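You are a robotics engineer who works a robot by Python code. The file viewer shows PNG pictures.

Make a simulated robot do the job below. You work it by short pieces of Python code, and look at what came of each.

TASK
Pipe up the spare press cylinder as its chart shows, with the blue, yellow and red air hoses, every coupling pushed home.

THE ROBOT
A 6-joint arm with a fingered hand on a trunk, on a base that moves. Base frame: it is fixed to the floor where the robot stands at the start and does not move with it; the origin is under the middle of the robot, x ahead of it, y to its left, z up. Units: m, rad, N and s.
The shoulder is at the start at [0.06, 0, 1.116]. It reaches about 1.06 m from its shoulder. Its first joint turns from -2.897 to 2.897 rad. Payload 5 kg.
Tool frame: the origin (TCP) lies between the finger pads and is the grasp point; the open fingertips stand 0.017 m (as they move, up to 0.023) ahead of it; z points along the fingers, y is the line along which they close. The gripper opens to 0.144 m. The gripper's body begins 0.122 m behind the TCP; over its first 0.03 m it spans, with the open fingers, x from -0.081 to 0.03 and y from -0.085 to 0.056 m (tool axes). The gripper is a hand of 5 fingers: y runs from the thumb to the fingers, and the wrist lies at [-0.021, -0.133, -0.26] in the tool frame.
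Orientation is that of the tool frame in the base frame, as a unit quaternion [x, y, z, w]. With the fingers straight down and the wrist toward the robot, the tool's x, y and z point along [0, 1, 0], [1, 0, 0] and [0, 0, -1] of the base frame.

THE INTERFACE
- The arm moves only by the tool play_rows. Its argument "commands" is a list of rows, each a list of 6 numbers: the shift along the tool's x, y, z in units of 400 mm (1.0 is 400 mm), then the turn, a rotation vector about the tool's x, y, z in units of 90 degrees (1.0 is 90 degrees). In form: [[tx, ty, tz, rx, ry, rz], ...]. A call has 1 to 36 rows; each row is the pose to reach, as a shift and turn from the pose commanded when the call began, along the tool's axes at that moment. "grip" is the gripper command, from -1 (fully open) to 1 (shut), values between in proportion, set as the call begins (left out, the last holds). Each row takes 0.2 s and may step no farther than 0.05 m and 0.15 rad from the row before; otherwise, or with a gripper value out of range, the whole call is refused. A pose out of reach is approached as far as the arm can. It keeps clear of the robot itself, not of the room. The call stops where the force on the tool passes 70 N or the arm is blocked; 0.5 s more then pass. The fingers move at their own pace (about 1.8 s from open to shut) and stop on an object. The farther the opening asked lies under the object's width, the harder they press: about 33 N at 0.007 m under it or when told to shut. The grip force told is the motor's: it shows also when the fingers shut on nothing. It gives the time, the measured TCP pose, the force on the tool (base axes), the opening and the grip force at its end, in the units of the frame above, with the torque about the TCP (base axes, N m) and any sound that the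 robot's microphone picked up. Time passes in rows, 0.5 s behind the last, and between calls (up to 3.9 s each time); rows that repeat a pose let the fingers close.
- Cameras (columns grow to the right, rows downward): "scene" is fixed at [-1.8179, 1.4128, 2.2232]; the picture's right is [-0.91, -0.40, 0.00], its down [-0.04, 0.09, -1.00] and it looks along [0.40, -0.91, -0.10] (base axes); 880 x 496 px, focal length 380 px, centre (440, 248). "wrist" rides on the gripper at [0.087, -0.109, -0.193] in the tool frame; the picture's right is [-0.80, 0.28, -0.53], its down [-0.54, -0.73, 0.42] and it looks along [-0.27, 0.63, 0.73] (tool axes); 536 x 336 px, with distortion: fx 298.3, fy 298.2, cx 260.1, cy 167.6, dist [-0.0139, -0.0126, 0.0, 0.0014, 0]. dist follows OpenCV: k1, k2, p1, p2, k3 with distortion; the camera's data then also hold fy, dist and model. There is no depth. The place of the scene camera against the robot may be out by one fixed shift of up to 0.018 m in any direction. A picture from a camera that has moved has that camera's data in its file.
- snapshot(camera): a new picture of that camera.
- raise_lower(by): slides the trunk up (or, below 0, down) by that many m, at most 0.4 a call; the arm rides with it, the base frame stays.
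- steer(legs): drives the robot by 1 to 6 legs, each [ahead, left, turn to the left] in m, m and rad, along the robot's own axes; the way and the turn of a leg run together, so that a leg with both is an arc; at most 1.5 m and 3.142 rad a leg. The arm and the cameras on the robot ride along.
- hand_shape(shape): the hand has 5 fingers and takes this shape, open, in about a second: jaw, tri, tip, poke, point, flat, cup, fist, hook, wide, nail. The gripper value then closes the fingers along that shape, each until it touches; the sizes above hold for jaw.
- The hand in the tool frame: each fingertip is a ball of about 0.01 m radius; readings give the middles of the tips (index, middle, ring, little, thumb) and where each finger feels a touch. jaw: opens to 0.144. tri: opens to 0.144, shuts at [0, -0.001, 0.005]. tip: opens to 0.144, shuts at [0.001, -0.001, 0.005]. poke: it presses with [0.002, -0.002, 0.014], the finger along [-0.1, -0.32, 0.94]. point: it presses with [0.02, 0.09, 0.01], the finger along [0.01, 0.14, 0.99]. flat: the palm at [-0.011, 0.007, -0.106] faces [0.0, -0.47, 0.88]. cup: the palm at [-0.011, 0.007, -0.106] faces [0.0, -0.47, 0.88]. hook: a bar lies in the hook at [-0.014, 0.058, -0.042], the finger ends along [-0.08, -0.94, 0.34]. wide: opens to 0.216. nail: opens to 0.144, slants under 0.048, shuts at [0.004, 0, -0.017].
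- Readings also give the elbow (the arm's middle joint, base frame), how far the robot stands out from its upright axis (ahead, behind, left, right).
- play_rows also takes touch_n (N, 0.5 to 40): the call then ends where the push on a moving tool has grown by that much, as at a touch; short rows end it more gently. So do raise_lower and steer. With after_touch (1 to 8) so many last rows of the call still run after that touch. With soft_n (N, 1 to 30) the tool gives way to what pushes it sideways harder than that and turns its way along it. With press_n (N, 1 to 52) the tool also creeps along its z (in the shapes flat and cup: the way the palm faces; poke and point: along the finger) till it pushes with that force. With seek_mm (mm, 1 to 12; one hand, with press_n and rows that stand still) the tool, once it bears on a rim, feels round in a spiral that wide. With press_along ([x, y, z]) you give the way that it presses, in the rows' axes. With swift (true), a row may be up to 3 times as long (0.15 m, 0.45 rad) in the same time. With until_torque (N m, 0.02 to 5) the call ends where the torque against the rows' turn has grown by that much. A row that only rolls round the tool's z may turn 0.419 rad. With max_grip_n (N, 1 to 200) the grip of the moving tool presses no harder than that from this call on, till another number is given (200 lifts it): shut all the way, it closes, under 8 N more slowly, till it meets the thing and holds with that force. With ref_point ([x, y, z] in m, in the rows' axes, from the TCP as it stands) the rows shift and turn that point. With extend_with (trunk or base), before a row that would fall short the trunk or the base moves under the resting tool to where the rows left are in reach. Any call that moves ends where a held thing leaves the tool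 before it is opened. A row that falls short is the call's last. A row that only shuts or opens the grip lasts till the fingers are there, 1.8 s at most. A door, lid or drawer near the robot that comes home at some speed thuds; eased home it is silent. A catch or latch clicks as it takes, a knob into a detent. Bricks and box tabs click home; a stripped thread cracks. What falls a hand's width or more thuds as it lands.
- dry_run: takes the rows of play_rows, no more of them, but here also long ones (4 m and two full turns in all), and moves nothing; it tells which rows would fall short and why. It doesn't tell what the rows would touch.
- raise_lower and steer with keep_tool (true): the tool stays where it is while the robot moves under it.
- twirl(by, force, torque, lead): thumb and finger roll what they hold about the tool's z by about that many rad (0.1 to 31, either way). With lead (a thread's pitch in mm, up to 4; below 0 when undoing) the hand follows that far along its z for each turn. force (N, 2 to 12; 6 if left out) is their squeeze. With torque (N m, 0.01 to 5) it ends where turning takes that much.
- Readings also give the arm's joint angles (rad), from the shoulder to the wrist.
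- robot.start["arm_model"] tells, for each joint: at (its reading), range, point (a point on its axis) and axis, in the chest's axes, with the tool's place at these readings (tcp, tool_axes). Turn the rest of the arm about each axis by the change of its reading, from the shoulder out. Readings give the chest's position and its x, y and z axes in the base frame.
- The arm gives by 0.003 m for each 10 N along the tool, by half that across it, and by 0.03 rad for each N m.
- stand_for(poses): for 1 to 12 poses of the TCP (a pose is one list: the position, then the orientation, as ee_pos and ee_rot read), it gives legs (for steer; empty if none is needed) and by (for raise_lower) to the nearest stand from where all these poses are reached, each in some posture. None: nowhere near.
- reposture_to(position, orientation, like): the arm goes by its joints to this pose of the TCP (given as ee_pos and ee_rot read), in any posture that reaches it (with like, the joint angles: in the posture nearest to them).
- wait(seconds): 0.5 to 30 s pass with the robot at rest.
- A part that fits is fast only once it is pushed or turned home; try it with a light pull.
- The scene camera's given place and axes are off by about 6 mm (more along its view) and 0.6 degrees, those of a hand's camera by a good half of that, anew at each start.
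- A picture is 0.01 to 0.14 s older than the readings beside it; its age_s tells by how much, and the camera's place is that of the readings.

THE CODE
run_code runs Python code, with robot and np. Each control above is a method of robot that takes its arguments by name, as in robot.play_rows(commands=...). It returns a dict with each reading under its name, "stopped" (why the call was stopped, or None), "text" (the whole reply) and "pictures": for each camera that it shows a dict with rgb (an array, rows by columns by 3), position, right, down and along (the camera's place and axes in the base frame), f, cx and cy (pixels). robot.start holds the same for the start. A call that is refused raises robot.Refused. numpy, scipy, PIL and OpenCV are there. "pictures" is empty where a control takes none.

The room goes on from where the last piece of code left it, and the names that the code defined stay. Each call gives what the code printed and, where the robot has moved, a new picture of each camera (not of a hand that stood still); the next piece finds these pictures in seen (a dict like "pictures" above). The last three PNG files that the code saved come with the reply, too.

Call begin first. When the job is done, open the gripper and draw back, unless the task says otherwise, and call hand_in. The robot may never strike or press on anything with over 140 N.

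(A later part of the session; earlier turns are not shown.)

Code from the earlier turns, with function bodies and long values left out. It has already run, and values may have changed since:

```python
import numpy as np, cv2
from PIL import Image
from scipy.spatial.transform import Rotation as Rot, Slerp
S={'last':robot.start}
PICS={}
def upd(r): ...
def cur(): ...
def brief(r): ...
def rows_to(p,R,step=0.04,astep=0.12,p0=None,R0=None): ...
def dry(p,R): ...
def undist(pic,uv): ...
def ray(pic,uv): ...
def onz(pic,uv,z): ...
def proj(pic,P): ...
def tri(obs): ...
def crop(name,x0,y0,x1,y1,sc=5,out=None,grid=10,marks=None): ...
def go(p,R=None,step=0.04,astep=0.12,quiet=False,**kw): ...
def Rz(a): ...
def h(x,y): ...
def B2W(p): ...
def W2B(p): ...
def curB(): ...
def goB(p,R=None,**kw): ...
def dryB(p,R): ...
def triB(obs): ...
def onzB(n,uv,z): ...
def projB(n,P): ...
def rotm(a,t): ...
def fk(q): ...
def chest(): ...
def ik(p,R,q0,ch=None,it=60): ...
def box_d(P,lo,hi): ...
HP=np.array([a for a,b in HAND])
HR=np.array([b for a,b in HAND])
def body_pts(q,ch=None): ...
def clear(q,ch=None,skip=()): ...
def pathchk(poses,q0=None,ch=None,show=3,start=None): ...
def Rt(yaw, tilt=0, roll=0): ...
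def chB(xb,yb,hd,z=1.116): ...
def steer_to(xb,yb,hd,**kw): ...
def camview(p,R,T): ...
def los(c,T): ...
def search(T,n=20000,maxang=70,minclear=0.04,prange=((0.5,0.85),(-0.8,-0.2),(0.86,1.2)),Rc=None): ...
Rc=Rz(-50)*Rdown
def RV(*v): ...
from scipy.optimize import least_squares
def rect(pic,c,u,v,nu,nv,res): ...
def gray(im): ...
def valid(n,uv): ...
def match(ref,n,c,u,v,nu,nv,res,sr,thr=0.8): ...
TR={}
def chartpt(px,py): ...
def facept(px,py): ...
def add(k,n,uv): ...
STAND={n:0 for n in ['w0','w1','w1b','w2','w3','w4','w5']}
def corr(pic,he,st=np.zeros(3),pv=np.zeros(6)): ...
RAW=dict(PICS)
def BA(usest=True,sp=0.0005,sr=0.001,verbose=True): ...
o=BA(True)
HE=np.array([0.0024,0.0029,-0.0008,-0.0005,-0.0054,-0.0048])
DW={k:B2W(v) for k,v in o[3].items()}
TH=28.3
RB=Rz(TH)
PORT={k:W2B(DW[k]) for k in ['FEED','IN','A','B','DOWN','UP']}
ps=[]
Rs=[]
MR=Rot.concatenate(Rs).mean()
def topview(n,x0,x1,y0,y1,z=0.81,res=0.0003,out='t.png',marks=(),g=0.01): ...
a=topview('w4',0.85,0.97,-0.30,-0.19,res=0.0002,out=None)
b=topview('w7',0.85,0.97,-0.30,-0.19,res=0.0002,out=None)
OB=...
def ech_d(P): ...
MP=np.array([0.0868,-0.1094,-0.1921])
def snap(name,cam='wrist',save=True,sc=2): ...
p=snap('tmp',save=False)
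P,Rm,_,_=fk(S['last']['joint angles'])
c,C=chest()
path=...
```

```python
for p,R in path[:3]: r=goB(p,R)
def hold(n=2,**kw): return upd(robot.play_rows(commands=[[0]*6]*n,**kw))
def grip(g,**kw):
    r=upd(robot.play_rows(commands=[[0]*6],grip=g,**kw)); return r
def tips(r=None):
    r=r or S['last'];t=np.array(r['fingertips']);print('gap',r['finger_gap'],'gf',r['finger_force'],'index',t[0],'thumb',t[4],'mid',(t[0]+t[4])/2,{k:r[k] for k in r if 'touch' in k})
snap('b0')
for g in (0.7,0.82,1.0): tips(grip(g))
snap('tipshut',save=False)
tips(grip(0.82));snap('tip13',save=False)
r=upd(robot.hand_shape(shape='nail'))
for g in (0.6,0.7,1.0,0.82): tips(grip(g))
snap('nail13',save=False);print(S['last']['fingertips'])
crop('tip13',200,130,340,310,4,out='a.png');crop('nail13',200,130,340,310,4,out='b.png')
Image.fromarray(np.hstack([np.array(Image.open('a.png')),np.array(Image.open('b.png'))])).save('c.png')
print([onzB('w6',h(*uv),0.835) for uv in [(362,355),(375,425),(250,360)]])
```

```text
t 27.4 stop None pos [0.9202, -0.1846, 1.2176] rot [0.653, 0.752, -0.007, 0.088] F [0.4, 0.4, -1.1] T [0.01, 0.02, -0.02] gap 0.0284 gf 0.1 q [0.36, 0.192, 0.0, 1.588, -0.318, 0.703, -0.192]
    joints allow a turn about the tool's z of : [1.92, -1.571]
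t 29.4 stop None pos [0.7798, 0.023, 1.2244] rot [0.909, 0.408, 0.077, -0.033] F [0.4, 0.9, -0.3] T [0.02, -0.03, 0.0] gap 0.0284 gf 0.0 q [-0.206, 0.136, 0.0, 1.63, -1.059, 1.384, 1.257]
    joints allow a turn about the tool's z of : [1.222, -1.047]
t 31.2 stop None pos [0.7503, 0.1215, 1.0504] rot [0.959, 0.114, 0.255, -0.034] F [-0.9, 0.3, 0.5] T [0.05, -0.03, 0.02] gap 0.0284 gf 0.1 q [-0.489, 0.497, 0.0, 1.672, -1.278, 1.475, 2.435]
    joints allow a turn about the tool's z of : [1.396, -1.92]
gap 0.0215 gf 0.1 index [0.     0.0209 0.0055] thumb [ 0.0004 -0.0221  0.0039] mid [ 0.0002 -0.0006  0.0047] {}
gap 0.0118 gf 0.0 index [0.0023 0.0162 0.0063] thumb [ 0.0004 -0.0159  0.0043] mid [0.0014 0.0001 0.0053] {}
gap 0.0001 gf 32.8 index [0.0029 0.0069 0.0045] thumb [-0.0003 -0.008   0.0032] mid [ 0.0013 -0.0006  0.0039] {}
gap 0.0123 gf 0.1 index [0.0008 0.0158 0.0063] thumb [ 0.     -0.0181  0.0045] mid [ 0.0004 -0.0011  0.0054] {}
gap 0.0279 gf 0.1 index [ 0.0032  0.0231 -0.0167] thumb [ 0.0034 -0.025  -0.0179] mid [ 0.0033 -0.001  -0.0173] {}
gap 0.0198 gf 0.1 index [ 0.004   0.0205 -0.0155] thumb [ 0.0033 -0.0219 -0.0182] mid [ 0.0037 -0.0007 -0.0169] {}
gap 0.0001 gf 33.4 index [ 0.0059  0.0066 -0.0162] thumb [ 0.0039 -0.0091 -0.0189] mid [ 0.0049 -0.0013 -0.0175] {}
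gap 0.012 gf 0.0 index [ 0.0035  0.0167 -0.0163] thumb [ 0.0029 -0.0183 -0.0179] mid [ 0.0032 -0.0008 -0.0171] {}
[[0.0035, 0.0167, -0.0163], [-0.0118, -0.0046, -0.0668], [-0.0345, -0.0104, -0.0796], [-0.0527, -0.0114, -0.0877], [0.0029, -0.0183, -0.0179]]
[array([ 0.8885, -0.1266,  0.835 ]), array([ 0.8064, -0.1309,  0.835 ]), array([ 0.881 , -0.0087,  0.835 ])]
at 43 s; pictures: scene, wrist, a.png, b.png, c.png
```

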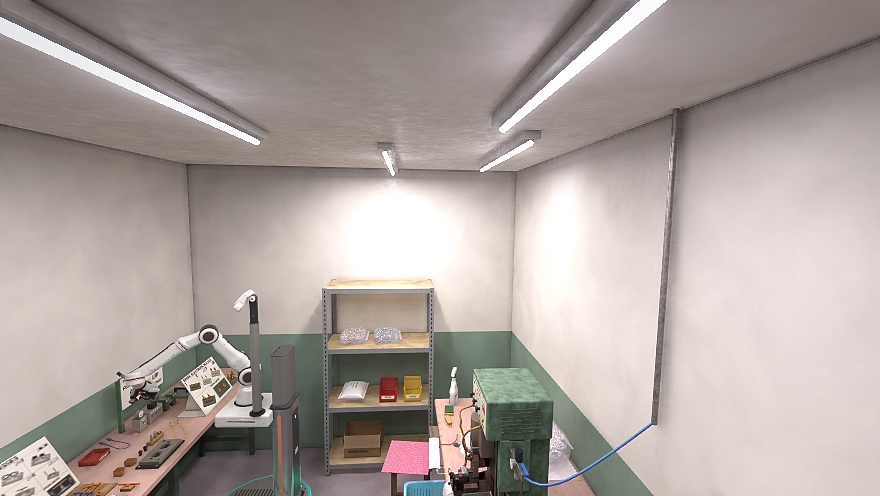

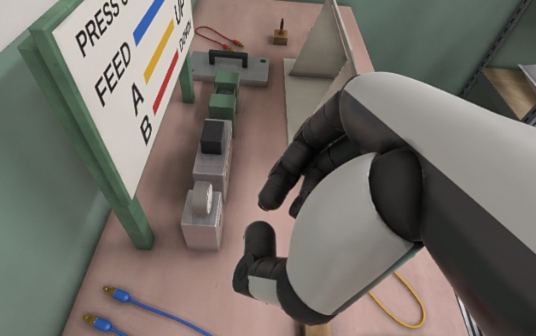

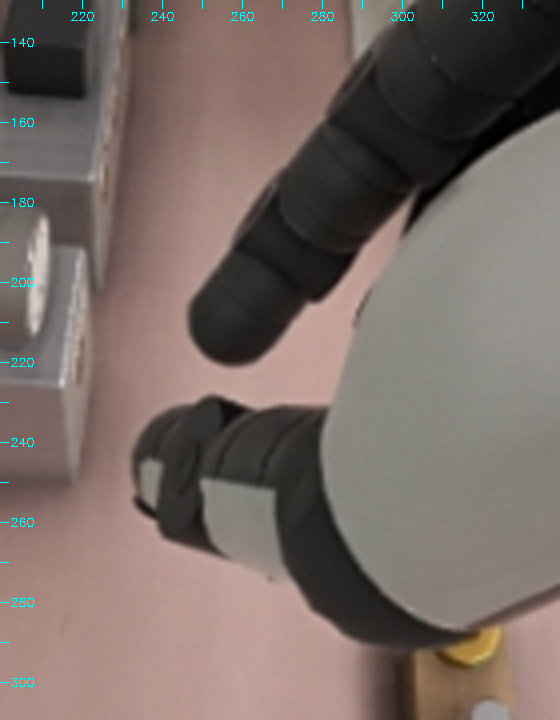

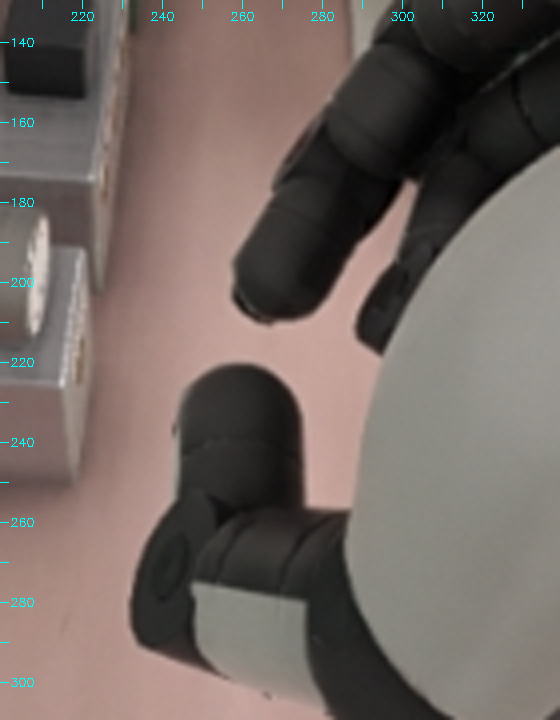

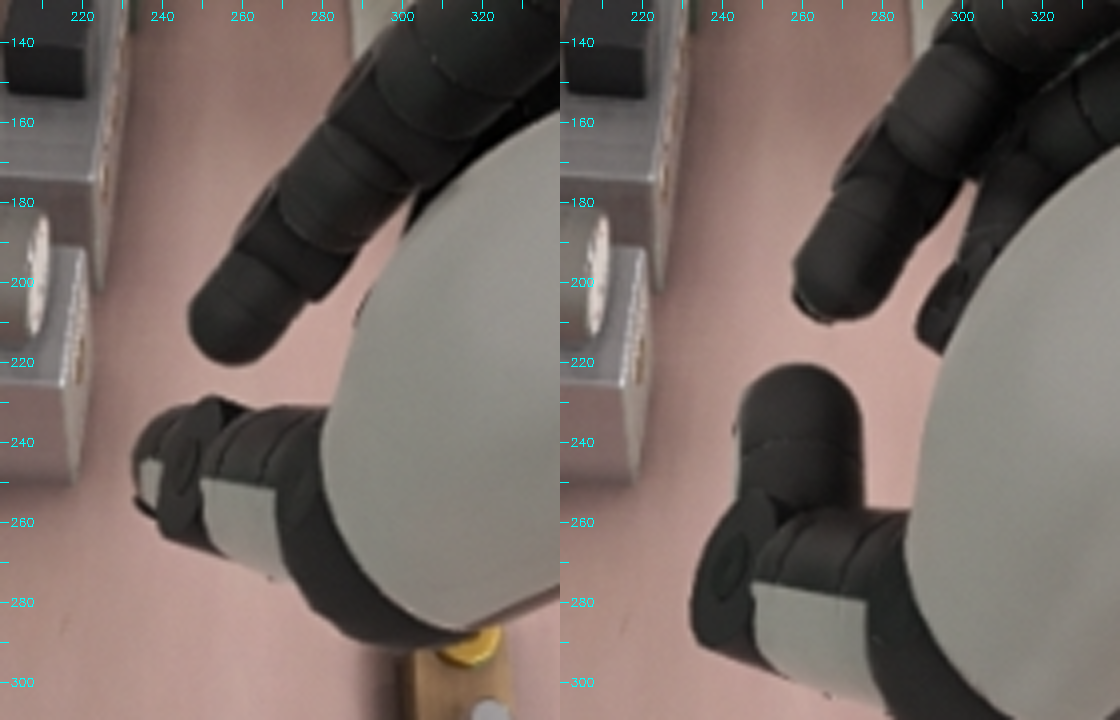

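```python
OB['tray']=([0.795,-0.132,0.8],[0.90,0.0,0.837])
r=upd(robot.hand_shape(shape='tip'));tips(grip(0.68))
G0=np.array([0.001,-0.0008,0.005])
def tp(G,R): return np.array(G)-R.apply(G0)
def toolB():
    return snap('_t',save=False)['tool']
def fine(p,R,n=2,tol=0.0004,**kw):
    for i in range(n):
        p0,R0=toolB();d=R0.inv().apply(np.array(p)-p0);rv=(R0.inv()*R).as_rotvec()
        if np.linalg.norm(d)<tol and np.linalg.norm(rv)<0.004: break
        assert np.linalg.norm(d)<0.02 and np.linalg.norm(rv)<0.1,(d,rv)
        r=upd(robot.play_rows(commands=[list(np.r_[d/0.4,rv/(np.pi/2)])]*2,**kw))
        if r['stopped']:brief(r)
    p0,R0=toolB();print('fine err mm',((p0-p)*1000).round(1),'deg',np.degrees((R0*R.inv()).as_rotvec()).round(2));return p0,R0
R=Rt(-15,32)
pp=[(tp((0.84,-0.20,0.93),R),R),(tp((0.905,-0.217,0.855),R),R)]
pathchk(pp)
r=goB(*pp[0]);snap('b1',save=False)
r=goB(*pp[1],step=0.02);fine(*pp[1]);snap('b2')
a=topview('b1',0.85,0.97,-0.29,-0.18,res=0.0002,out=None);b=topview('b2',0.85,0.97,-0.29,-0.18,res=0.0002,out=None)
Image.fromarray(np.hstack([a,b])).save('t2.png')
```

```text
gap 0.0189 gf 0.0 index [0.0011 0.02   0.0058] thumb [-0.0002 -0.0219  0.0036] mid [ 0.0005 -0.0009  0.0047] {}
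[ 0.836 -0.2    0.934] err 0.0000 dq 0.09 q [-0.49  1.    0.    1.13 -1.31  1.5   2.43] [(0.086, 'pchart', 'h3'), (0.09, 'postL', 'h3'), (0.091, 'gauge', 'h3')]
[ 0.901 -0.217  0.859] err 0.0000 dq 0.13 q [-0.43  1.35  0.    0.67 -1.32  1.55  2.29] [(0.037, 'wall', 'h16'), (0.042, 'bench', 'h0'), (0.048, 'postL', 'h3')]
t 48.0 stop None pos [0.8304, 0.2192, 0.9327] rot [0.955, 0.108, 0.274, -0.033] F [0.3, 0.4, -0.5] T [-0.01, -0.01, 0.04] gap 0.0221 gf 0.0 q [-0.487, 1.004, 0.0, 1.131, -1.309, 1.506, 2.433]
    joints allow a turn about the tool's z of : [1.396, -1.92]
t 49.7 stop None pos [0.8987, 0.2377, 0.8597] rot [0.955, 0.113, 0.272, -0.032] F [0.6, 0.3, -0.6] T [0.01, 0.01, -0.03] gap 0.0221 gf 0.1 q [-0.428, 1.353, 0.0, 0.658, -1.319, 1.555, 2.272]
    joints allow a turn about the tool's z of : [0.175, -1.745]
fine err mm [ 0.2 -0.6 -0.6] deg [-0.41  0.3   0.08]
at 51 s; pictures: scene, wrist, b2.png, t2.png
```

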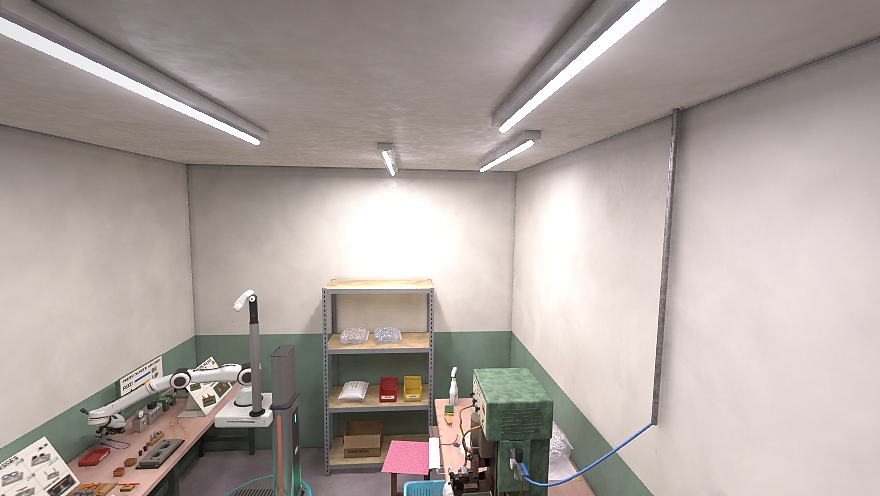

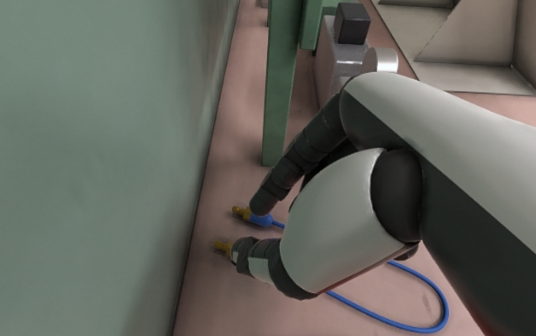

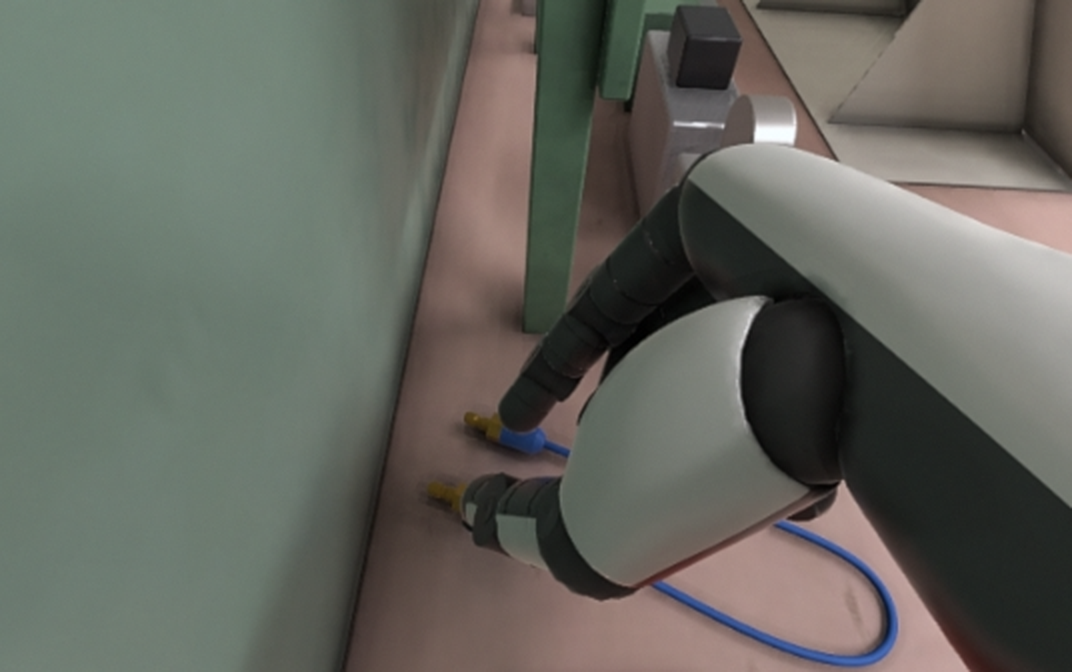

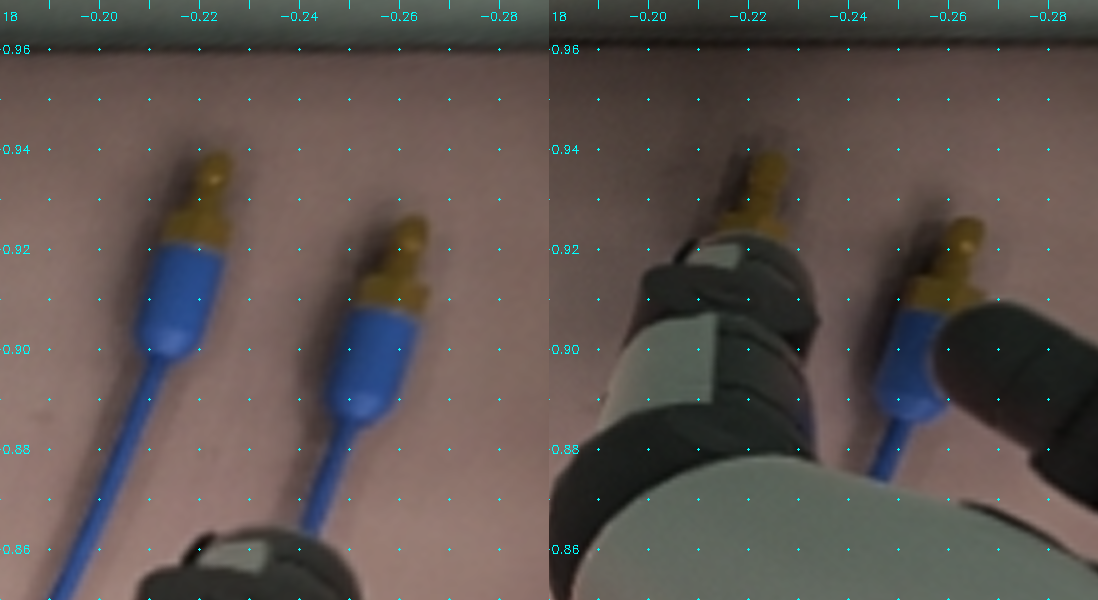

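```python
def rel(d,rv=(0,0,0),step=0.01,rep=0,quiet=False,**kw):
    # shift d (bench frame) and turn rv (bench frame, deg) from the commanded pose
    p0,R0=curB();dt=R0.inv().apply(d);rt=R0.inv().apply(np.radians(rv))
    n=max(1,int(np.ceil(max(np.linalg.norm(d)/step,np.linalg.norm(rt)/0.08)-1e-6)))
    rows=[list(np.r_[dt*i/n/0.4,rt*i/n/(np.pi/2)]) for i in range(1,n+1)];rows+=[rows[-1]]*rep
    r=upd(robot.play_rows(commands=rows,**kw))
    if not quiet: st(r)
    return r
def st(r=None):
    r=r or S['last'];p,R=curB()
    print('t',r['time'],'stop:',r['stopped'],'| G',p+R.apply(G0),'F',W2B(r['wrist_force']).round(1),'T',W2B(r['ft_torque']).round(2),'gap',r['finger_gap'],'gf',r['finger_force'])
    known={'stopped','text','time','ee_pos','ee_rot','wrist_force','ft_torque','finger_gap','finger_force','shape','fingertips','joint angles','elbow','trunk travel left (down, up)','robot x, y, heading','stands out','chest position','chest axes','pictures','arm_model',"joints allow a turn about the tool's z of"}
    for k in r:
        if k not in known: print('   ',k,':',r[k])
R=Rt(-16,32)
r=goB(tp((0.909,-0.2158,0.830),R),R,step=0.01,touch_n=3);fine(tp((0.909,-0.2158,0.830),R),R);snap('b3',save=False)
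r=rel((0,0,-0.021),step=0.002,touch_n=2);print(r['text']);p,R_=toolB();print(p+R_.apply(G0))
snap('b4',save=False);crop('b4',180,160,320,290,7)
```

```text
t 52.4 stop None pos [0.9, 0.2408, 0.8344] rot [0.956, 0.103, 0.275, -0.029] F [0.0, 1.1, 1.1] T [-0.02, 0.0, 0.02] gap 0.0221 gf 0.0 q [-0.431, 1.457, 0.0, 0.527, -1.33, 1.593, 2.253]
    joints allow a turn about the tool's z of : [0.0, -1.745]
fine err mm [ 1.  -0.5  2.4] deg [-0.04  0.02  0.13]
t 56.0 stop: stopped in row 10: the force on the tool changed by as much as was asked; the commanded pose now lies on the row's line, as far along as the tool got | G [ 0.9093 -0.2162  0.8154] F [-0.2 -0.1  0.6] T [ 0.03 -0.04  0.01] gap 0.0232 gf 0.1
    touch : [None, None, None, None, [-0.0076, -0.0251, 0.0164]]
    stopped in row 10 : the force on the tool changed by as much as was asked; the commanded pose now lies on the row's line, as far along as the tool got
time: 56.0
ee_pos: [0.8999, 0.2392, 0.8191]
ee_rot: [0.956, 0.103, 0.275, -0.029]
wrist_force: [-0.1, -0.2, 0.6]
ft_torque: [0.04, -0.02, 0.01]
finger_gap: 0.0232
finger_force: 0.1
shape: tip
fingertips: [[0.0011, 0.021, 0.0061], [-0.0118, -0.0046, -0.0668], [-0.0345, -0.0104, -0.0796], [-0.0525, -0.0119, -0.0872], [0.0002, -0.0231, 0.0035]]
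touch: [-, -, -, -, [-0.0076, -0.0251, 0.0164]]
joint angles: [-0.429, 1.508, 0.0, 0.471, -1.33, 1.595, 2.248]
elbow: [0.4681, 0.0315, 1.1552]
joints allow a turn about the tool's z of: [0.0, -1.745]
trunk travel left (down, up): [-0.582, 0.008]
robot x, y, heading: [0.1916, -0.2708, 0.458]
stands out: [0.886, 0.319, 0.373, 0.319]
chest position: [0.1927, -0.2681, 1.1727]
chest axes: [[0.8975, 0.441, -0.0018], [-0.4411, 0.8975, -0.0013], [0.001, 0.0019, 1.0]]
stopped in row 10: the force on the tool changed by as much as was asked; the commanded pose now lies on the row's line, as far along as the tool got
[ 0.9095 -0.2163  0.815 ]
at 56 s; pictures: scene, wrist, b4_c.png
```

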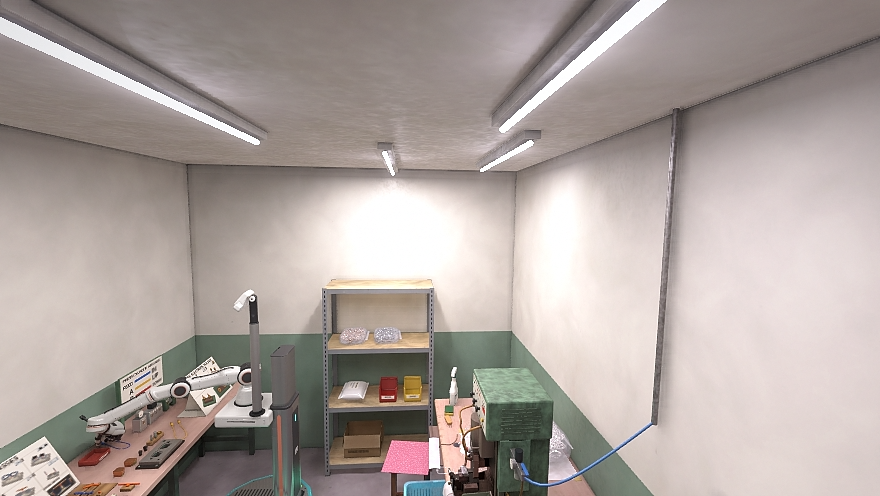

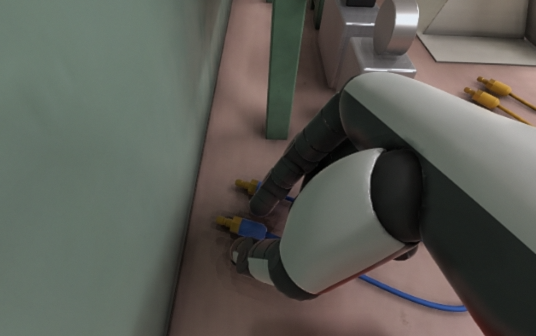

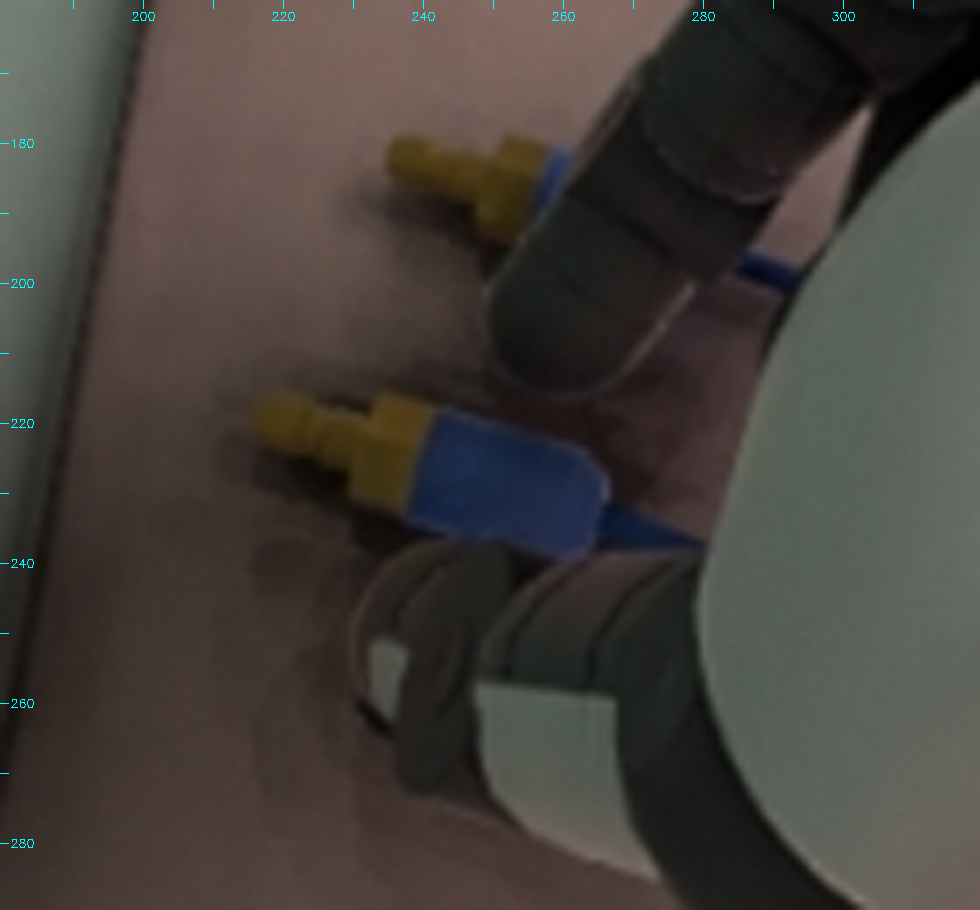

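```python
p,R=curB()
ax=Rz(-16).apply([1,0,0])
# roll 3 deg about the plug axis so that the index side goes down, about the thumb's contact
r=rel((0,0,-0.0013),ax*3,rep=1)
r=rel((0,0,-0.0005),rep=2)
r=grip(1.0,max_grip_n=10);st(r);tips(r)
r=hold(3);st(r);tips(r)
snap('b5',save=False);crop('b5',180,160,320,290,7)
```

```text
t 56.6 stop: None | G [ 0.909  -0.2166  0.8127] F [0.1 0.2 3. ] T [-0.07  0.    0.02] gap 0.024 gf 0.1
    touch : [[-0.0061, 0.0212, 0.0167], None, None, None, None]
t 57.3 stop: None | G [ 0.9099 -0.2155  0.8147] F [1.1 0.9 3.7] T [-0.08 -0.04 -0.02] gap 0.0231 gf 0.1
    mean force : [0.64, 0.4, 3.44]
    touch : [[-0.0071, 0.0213, 0.0165], None, None, None, None]
t 58.8 stop: None | G [ 0.909  -0.2163  0.8139] F [-0.1 -1.2  2.7] T [-0.05  0.01 -0.02] gap 0.0038 gf 4.6
    mean force : [0.21, -0.84, 3.41]
    touch : [[-0.0006, 0.0043, 0.0099], None, None, None, [-0.002, -0.0067, 0.0075]]
gap 0.0038 gf 4.6 index [0.0018 0.0114 0.0062] thumb [ 0.     -0.0149  0.0031] mid [ 0.0009 -0.0017  0.0046] {'touch': [[-0.0006, 0.0043, 0.0099], None, None, None, [-0.002, -0.0067, 0.0075]]}
t 59.6 stop: None | G [ 0.909  -0.2163  0.8139] F [ 0.3 -0.7  2.8] T [-0.01  0.   -0.03] gap 0.0038 gf 4.8
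    mean force : [0.62, -0.7, 3.06]
    touch : [[-0.001, 0.0051, 0.0102], None, None, None, [-0.002, -0.0071, 0.0079]]
gap 0.0038 gf 4.8 index [0.0018 0.0114 0.0062] thumb [ 0.     -0.0149  0.0031] mid [ 0.0009 -0.0017  0.0046] {'touch': [[-0.001, 0.0051, 0.0102], None, None, None, [-0.002, -0.0071, 0.0079]]}
at 60 s; pictures: scene, wrist, b5_c.png
```

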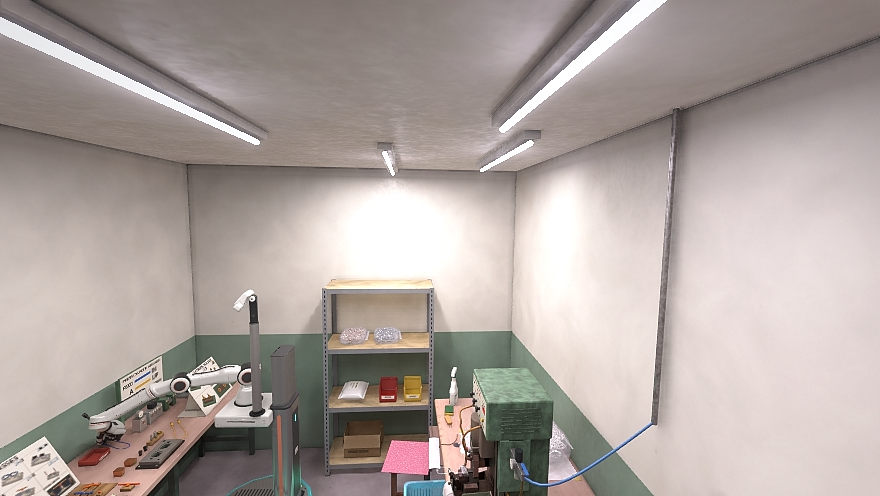

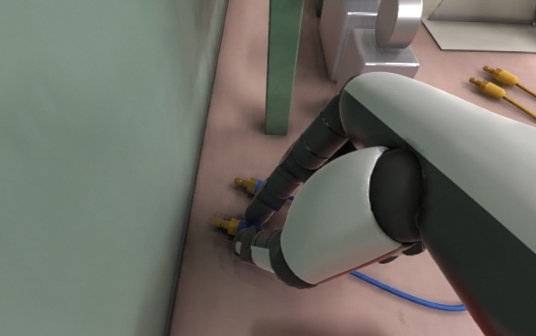

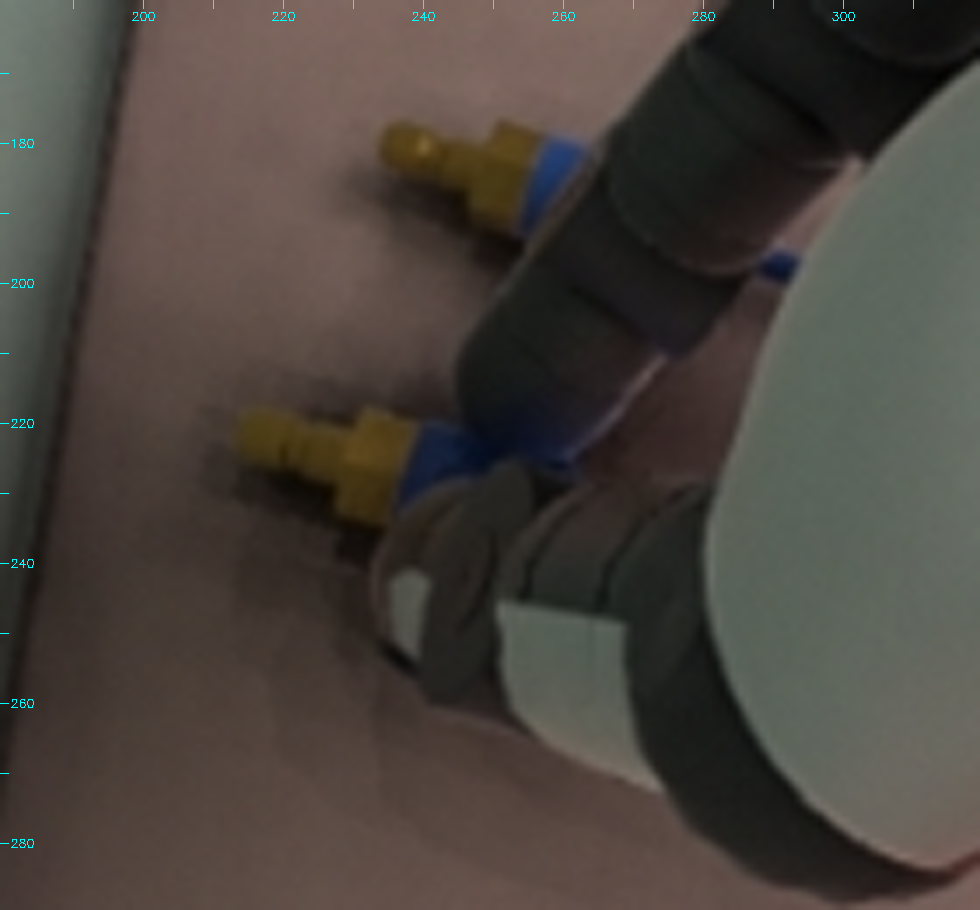

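```python
r=rel((0,0,0.012),step=0.003,rep=2);tips(r)
snap('b6',save=False);crop('b6',180,160,320,290,7)
```

```text
t 61.1 stop: stopped in row 6: the held thing left the tool; the commanded pose is now the measured one | G [ 0.9094 -0.2155  0.8243] F [-0.4 -0.3 -0.3] T [0.03 0.02 0.01] gap 0.0001 gf 6.1
    mean force : [0.24, -0.89, 0.18]
    stopped in row 6 : the held thing left the tool; the commanded pose is now the measured one
gap 0.0001 gf 6.1 index [0.0016 0.0072 0.0058] thumb [-0.0002 -0.0108  0.0042] mid [ 0.0007 -0.0018  0.005 ] {}
at 61 s; pictures: scene, wrist, b6_c.png
```

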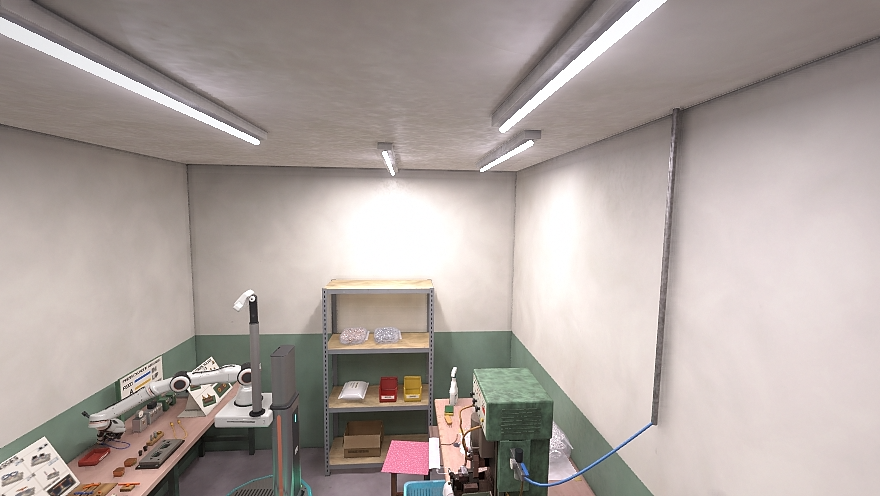

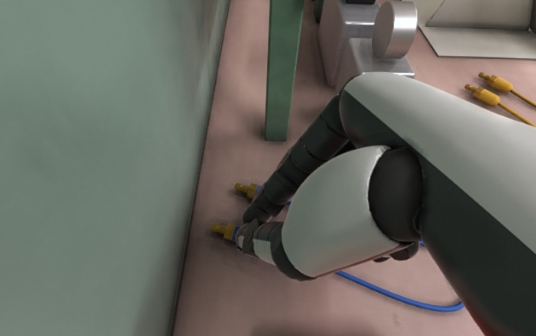

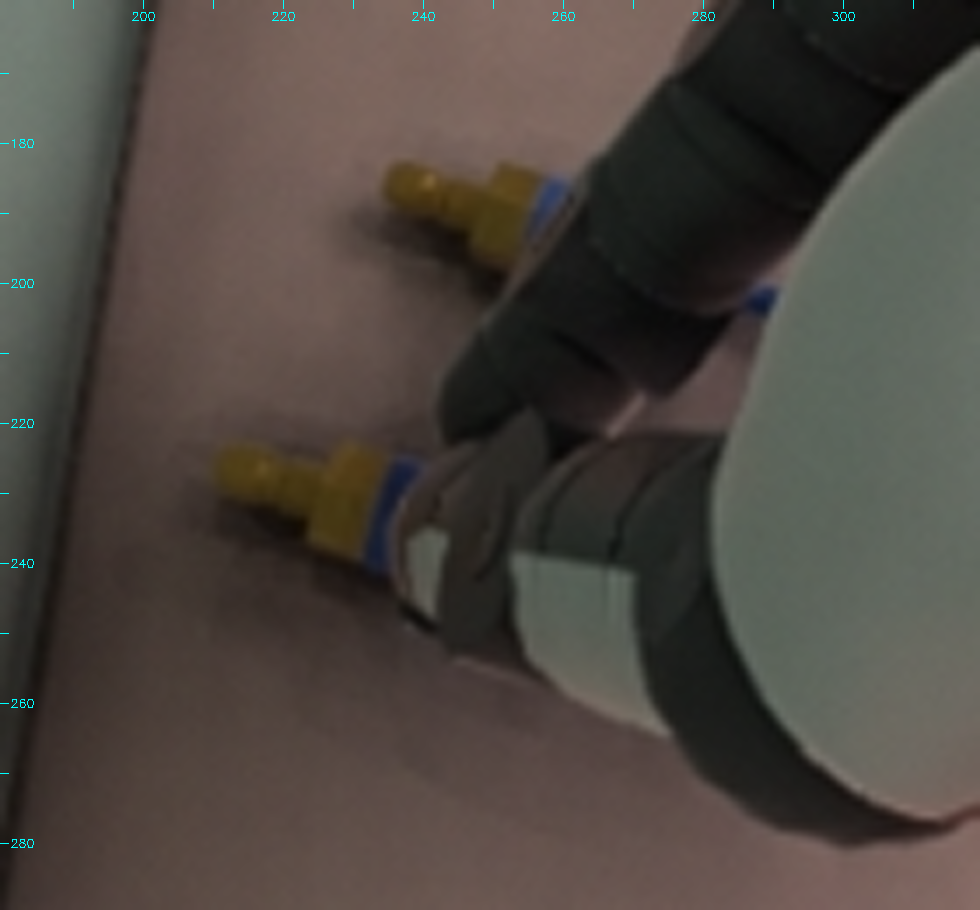

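```python
ZB=0.8015
r=rel((0,0,0.04),step=0.02,grip=0.68)
R=Rt(-16,25)
r=goB(tp((0.80,-0.20,0.96),R),R)
pp=[((0.72,-0.2,0.98),Rt(40)),((0.73,-0.24,0.95),Rt(90))]
pathchk(pp)
for p,R in pp: r=goB(p,R)
r=upd(robot.hand_shape(shape='nail'));tips(grip(0.78,max_grip_n=200))
snap('b7')
topview('w6',0.39,0.97,-0.40,0.2,z=0.803,res=0.0007,g=0.02);
def on_toolplane(n,uv,axis=0,val=0.003):
    p,R=PICS[n]['tool'];o,d=ray(PICS[n],uv);o=R.inv().apply(W2B(o)-p);d=R.inv().apply(W2B(d));return o+d*(val-o[axis])/d[axis]
for nm,uv in [('thumb tip',(259,236)),('thumb ip',(255,268)),('idx tip',(271,197)),('idx dip',(283,172)),('idx pip',(305,140))]: print(nm,on_toolplane('nail13',uv))
print('hinge',on_toolplane('nail13',(242,272),0,0.014))
for nm,uv in [('thumb tip',(248,244)),('thumb ip',(258,250)),('idx tip',(258,210)),('idx dip',(274,185)),('idx pip',(298,150))]: print(nm,on_toolplane('tip13',uv,0,0.001))
print('hinge',on_toolplane('tip13',(246,246),0,0.012))
```

```text
t 62.0 stop: None | G [ 0.9074 -0.2151  0.8638] F [ 0.5 -0.6  0.4] T [-0.03 -0.04  0.02] gap 0.0239 gf 0.1
t 63.5 stop None pos [0.7969, 0.2018, 0.9638] rot [0.97, 0.105, 0.216, -0.026] F [0.2, 0.1, 1.1] T [0.0, -0.01, 0.01] gap 0.0243 gf 0.0 q [-0.487, 0.892, 0.0, 1.208, -1.236, 1.585, 2.285]
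    joints allow a turn about the tool's z of : [1.396, -1.92]
[ 0.72 -0.2   0.98] err 0.0000 dq 0.06 q [-0.44  0.52  0.    1.7  -1.11  1.04  1.52] [(0.106, 'gauge', 'h2'), (0.109, 'pchart', 'h3'), (0.114, 'postL', 'h3')]
[ 0.73 -0.24  0.95] err 0.0000 dq 0.25 q [-0.17  0.43  0.    1.93 -0.6   0.18  0.61] [(0.08, 'gauge', 'h10'), (0.1, 'feed', 'h0'), (0.1, 'pchart', 'h10')]
t 65.6 stop None pos [0.7294, 0.1653, 0.9804] rot [0.827, 0.562, 0.0, 0.006] F [-0.3, -0.6, -0.5] T [0.01, 0.03, 0.01] gap 0.0243 gf 0.0 q [-0.442, 0.525, 0.0, 1.698, -1.122, 1.054, 1.525]
    joints allow a turn about the tool's z of : [1.745, -0.873]
t 67.7 stop None pos [0.755, 0.1356, 0.9495] rot [0.512, 0.859, 0.003, -0.002] F [0.0, -0.1, 0.3] T [-0.02, -0.01, 0.02] gap 0.0243 gf 0.0 q [-0.175, 0.436, 0.0, 1.937, -0.613, 0.169, 0.637]
    joints allow a turn about the tool's z of : [0.0, 0.0]
gap 0.0173 gf 0.1 index [ 0.0035  0.0175 -0.0176] thumb [ 0.002  -0.0201 -0.0195] mid [ 0.0027 -0.0013 -0.0186] {}
thumb tip [ 0.003  -0.0159 -0.0188]
thumb ip [ 0.003  -0.0417 -0.0283]
idx tip [ 0.003   0.0198 -0.0167]
idx dip [ 0.003   0.0427 -0.0231]
idx pip [ 0.003   0.0667 -0.0436]
hinge [ 0.014  -0.051  -0.0363]
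thumb tip [ 0.001  -0.0164 -0.0005]
thumb ip [ 0.001  -0.0261 -0.0201]
idx tip [0.001  0.0165 0.0037]
idx dip [ 0.001   0.0366 -0.0103]
idx pip [ 0.001   0.0636 -0.0331]
hinge [ 0.012  -0.03   -0.0241]
at 72 s; pictures: scene, wrist, b7.png, t.png
```

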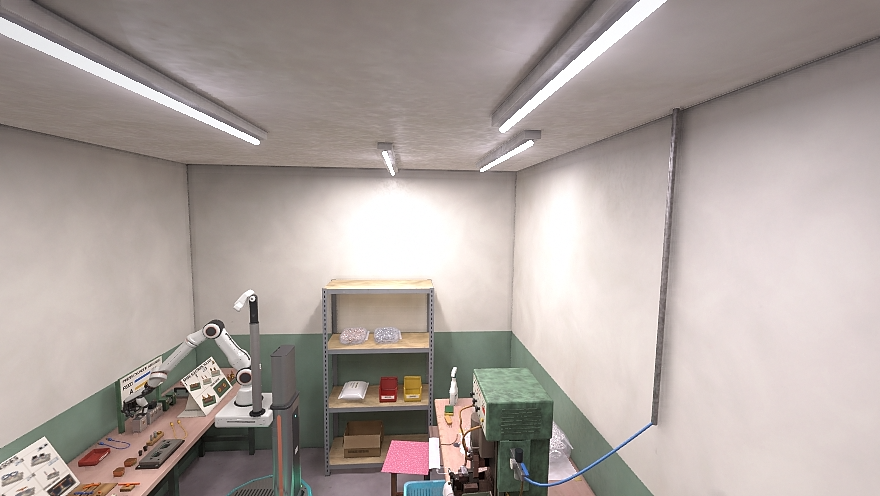

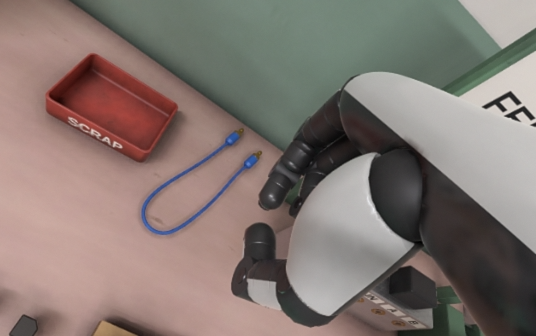

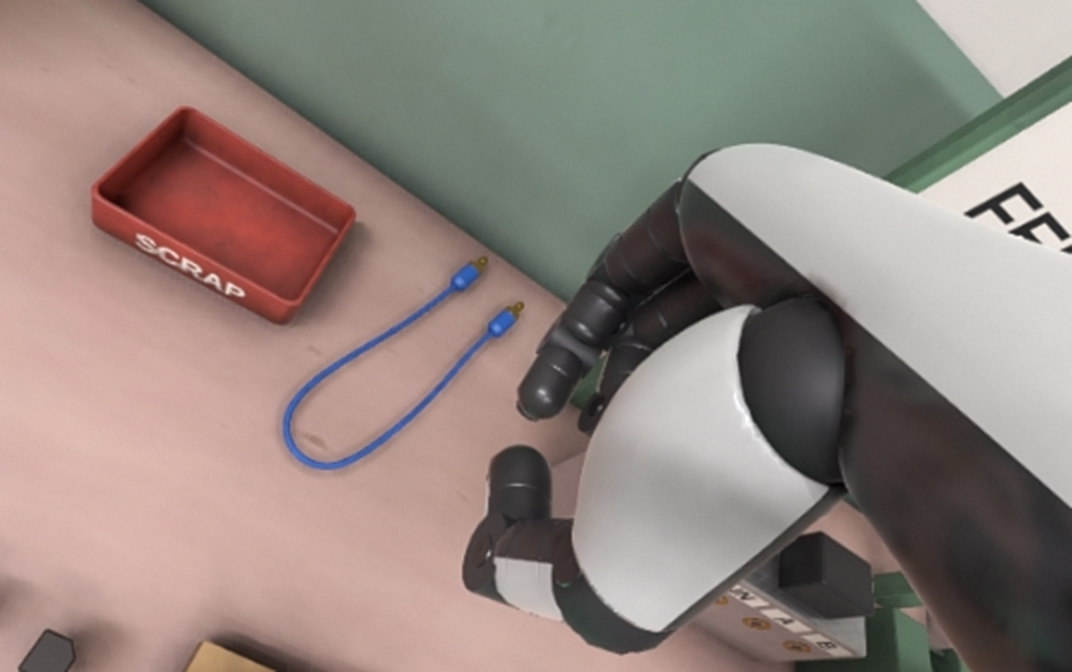

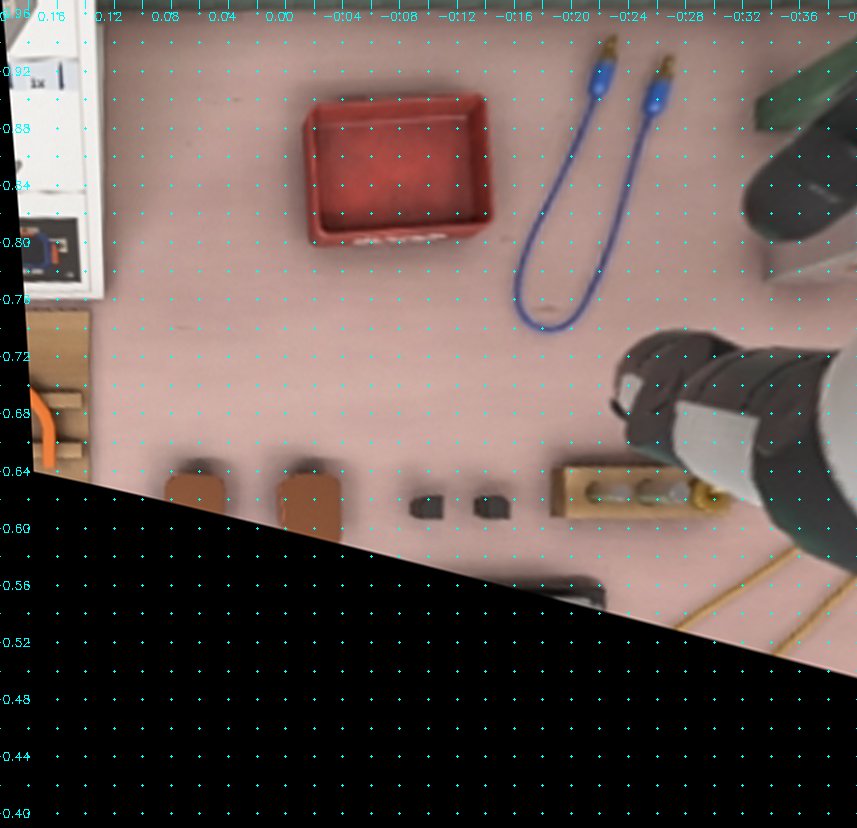

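```python
OB['wood']=([0.603,-0.33,0.8],[0.647,-0.185,0.85]);OB['cubes']=([0.603,-0.16,0.8],[0.627,-0.085,0.82]);OB['brown']=([0.57,-0.04,0.8],[0.645,0.085,0.83]);OB['jig']=([0.39,-0.225,0.8],[0.565,0.1,0.835]);OB['bench']=([0.385,-1.35,0.74],[1.05,1.5,ZB])
OB['lchart']=([0.75,0.12,0.8],[0.96,0.6,1.1]);OB['lwood']=([0.6,0.135,0.8],[0.76,0.5,0.85])
HP_TIP=HP.copy();HR_TIP=HR.copy()
HP_NAIL=HP.copy();HR_NAIL=HR.copy()
HP_NAIL[:8]=[(0.004,0.017,-0.0165),(0.003,-0.018,-0.018),(0.008,0.036,-0.031),(0.012,0.055,-0.056),(0.014,0.045,-0.09),(0.003,-0.035,-0.027),(0.003,-0.051,-0.037),(0.0,-0.06,-0.085)];HR_NAIL[:8]=[0.0095,0.0115,0.011,0.013,0.018,0.012,0.014,0.028]
HP,HR=HP_NAIL,HR_NAIL
G0=np.array([0.0035,-0.001,-0.0172])
topview('b7',0.70,0.95,-0.30,-0.12,z=0.804,res=0.0003);
R=Rt(60)
pathchk([(tp((0.742,-0.175,0.86),R),R),(tp((0.742,-0.175,0.815),R),R),(tp((0.68,-0.16,0.83),R),R),(tp((0.67,-0.08,0.83),Rt(30)),Rt(30))],show=4)
```

```text
[ 0.741 -0.179  0.843] err 0.0000 dq 0.41 q [-0.41  0.75  0.    1.73 -1.35  0.61  1.76] [(0.048, 'bench', 'h1'), (0.055, 'wood', 'h6'), (0.058, 'tray', 'h0'), (0.064, 'gauge', 'h10')]
[ 0.741 -0.179  0.798] err 0.0000 dq 0.07 q [-0.41  0.85  0.    1.7  -1.45  0.59  1.89] [(0.003, 'bench', 'h1'), (0.037, 'wood', 'h7'), (0.05, 'tray', 'h2'), (0.059, 'cubes', 'h6')]
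[ 0.679 -0.164  0.813] err 0.0000 dq 0.07 q [-0.48  0.73  0.    1.9  -1.54  0.61  2.05] [(0.008, 'bench', 'h1'), (0.017, 'cubes', 'h6'), (0.026, 'wood', 'h1'), (0.053, 'tray', 'h3')]
[ 0.667 -0.083  0.813] err 0.0000 dq 0.08 q [-0.67  0.9   0.    1.54 -1.12  1.13  1.94] [(0.004, 'brown', 'h5'), (0.017, 'cubes', 'h6'), (0.018, 'bench', 'h1'), (0.024, 'wood', 'h9')]
at 72 s; pictures: t.png
```

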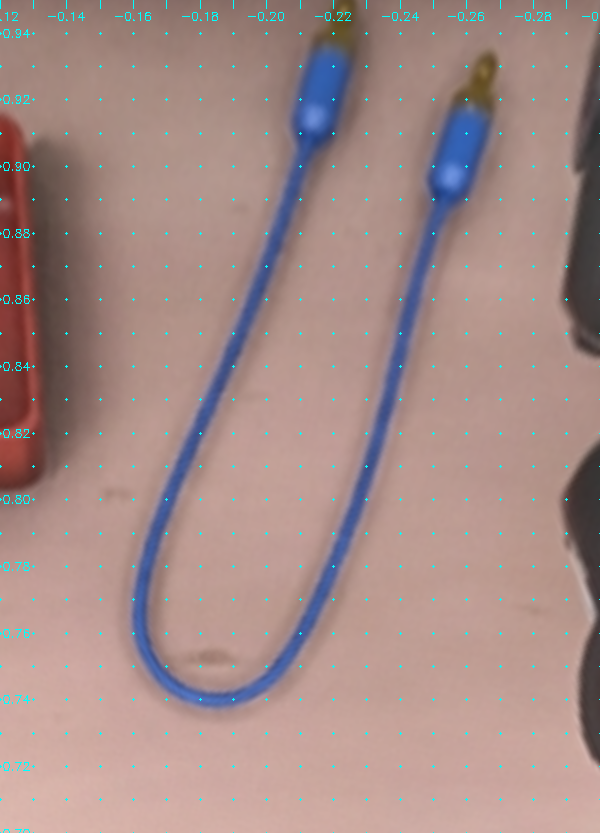

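```python
R=Rt(60);Gp=np.array([0.7435,-0.174,0])
pathchk([((0.74,-0.23,0.94),R),(tp(Gp+[0,0,0.835],R),R)])
r=goB((0.74,-0.23,0.94),R,astep=0.08)
r=goB(tp(Gp+[0,0,0.835],R),R,step=0.02);fine(tp(Gp+[0,0,0.835],R),R,n=1)
r=rel((0,0,-0.027),step=0.003,touch_n=2.5);tips()
snap('b8',save=False);crop('b8',190,150,330,300,6)
```

```text
[ 0.74 -0.23  0.94] err 0.0000 dq 0.27 q [-0.32  0.53  0.    1.81 -1.15  0.63  1.45] [(0.08, 'gauge', 'h10'), (0.085, 'pchart', 'h3'), (0.09, 'postL', 'h3')]
[ 0.743 -0.178  0.818] err 0.0000 dq 0.07 q [-0.41  0.81  0.    1.71 -1.4   0.6   1.83] [(0.023, 'bench', 'h1'), (0.049, 'tray', 'h2'), (0.05, 'wood', 'h6')]
t 73.4 stop None pos [0.7601, 0.1483, 0.9405] rot [0.717, 0.697, -0.002, -0.003] F [0.6, -0.2, -0.3] T [0.0, -0.01, 0.02] gap 0.0153 gf 0.1 q [-0.316, 0.529, 0.0, 1.81, -1.136, 0.63, 1.435]
    joints allow a turn about the tool's z of : [1.92, -0.349]
t 75.4 stop None pos [0.7383, 0.1946, 0.8193] rot [0.717, 0.697, 0.0, 0.002] F [-0.1, -0.4, -0.2] T [0.01, -0.02, 0.01] gap 0.0153 gf 0.0 q [-0.407, 0.801, 0.0, 1.721, -1.41, 0.6, 1.836]
    joints allow a turn about the tool's z of : [1.745, -0.524]
fine err mm [ 0.5  0.1 -2. ] deg [-0.37 -0.03  0.05]
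t 78.4 stop: stopped in row 9: the force on the tool changed by as much as was asked; the commanded pose now lies on the row's line, as far along as the tool got | G [ 0.7454 -0.1749  0.8108] F [-0.8  0.6  0.2] T [-0.01 -0.02 -0.06] gap 0.0158 gf 0.1
    touch : [[0.0089, 0.0118, -0.0056], None, None, None, None]
    stopped in row 9 : the force on the tool changed by as much as was asked; the commanded pose now lies on the row's line, as far along as the tool got
gap 0.0158 gf 0.1 index [ 0.0039  0.0172 -0.0157] thumb [ 0.0032 -0.0193 -0.0171] mid [ 0.0036 -0.0011 -0.0164] {'touch': [[0.0089, 0.0118, -0.0056], None, None, None, None]}
at 78 s; pictures: scene, wrist, b8_c.png
```

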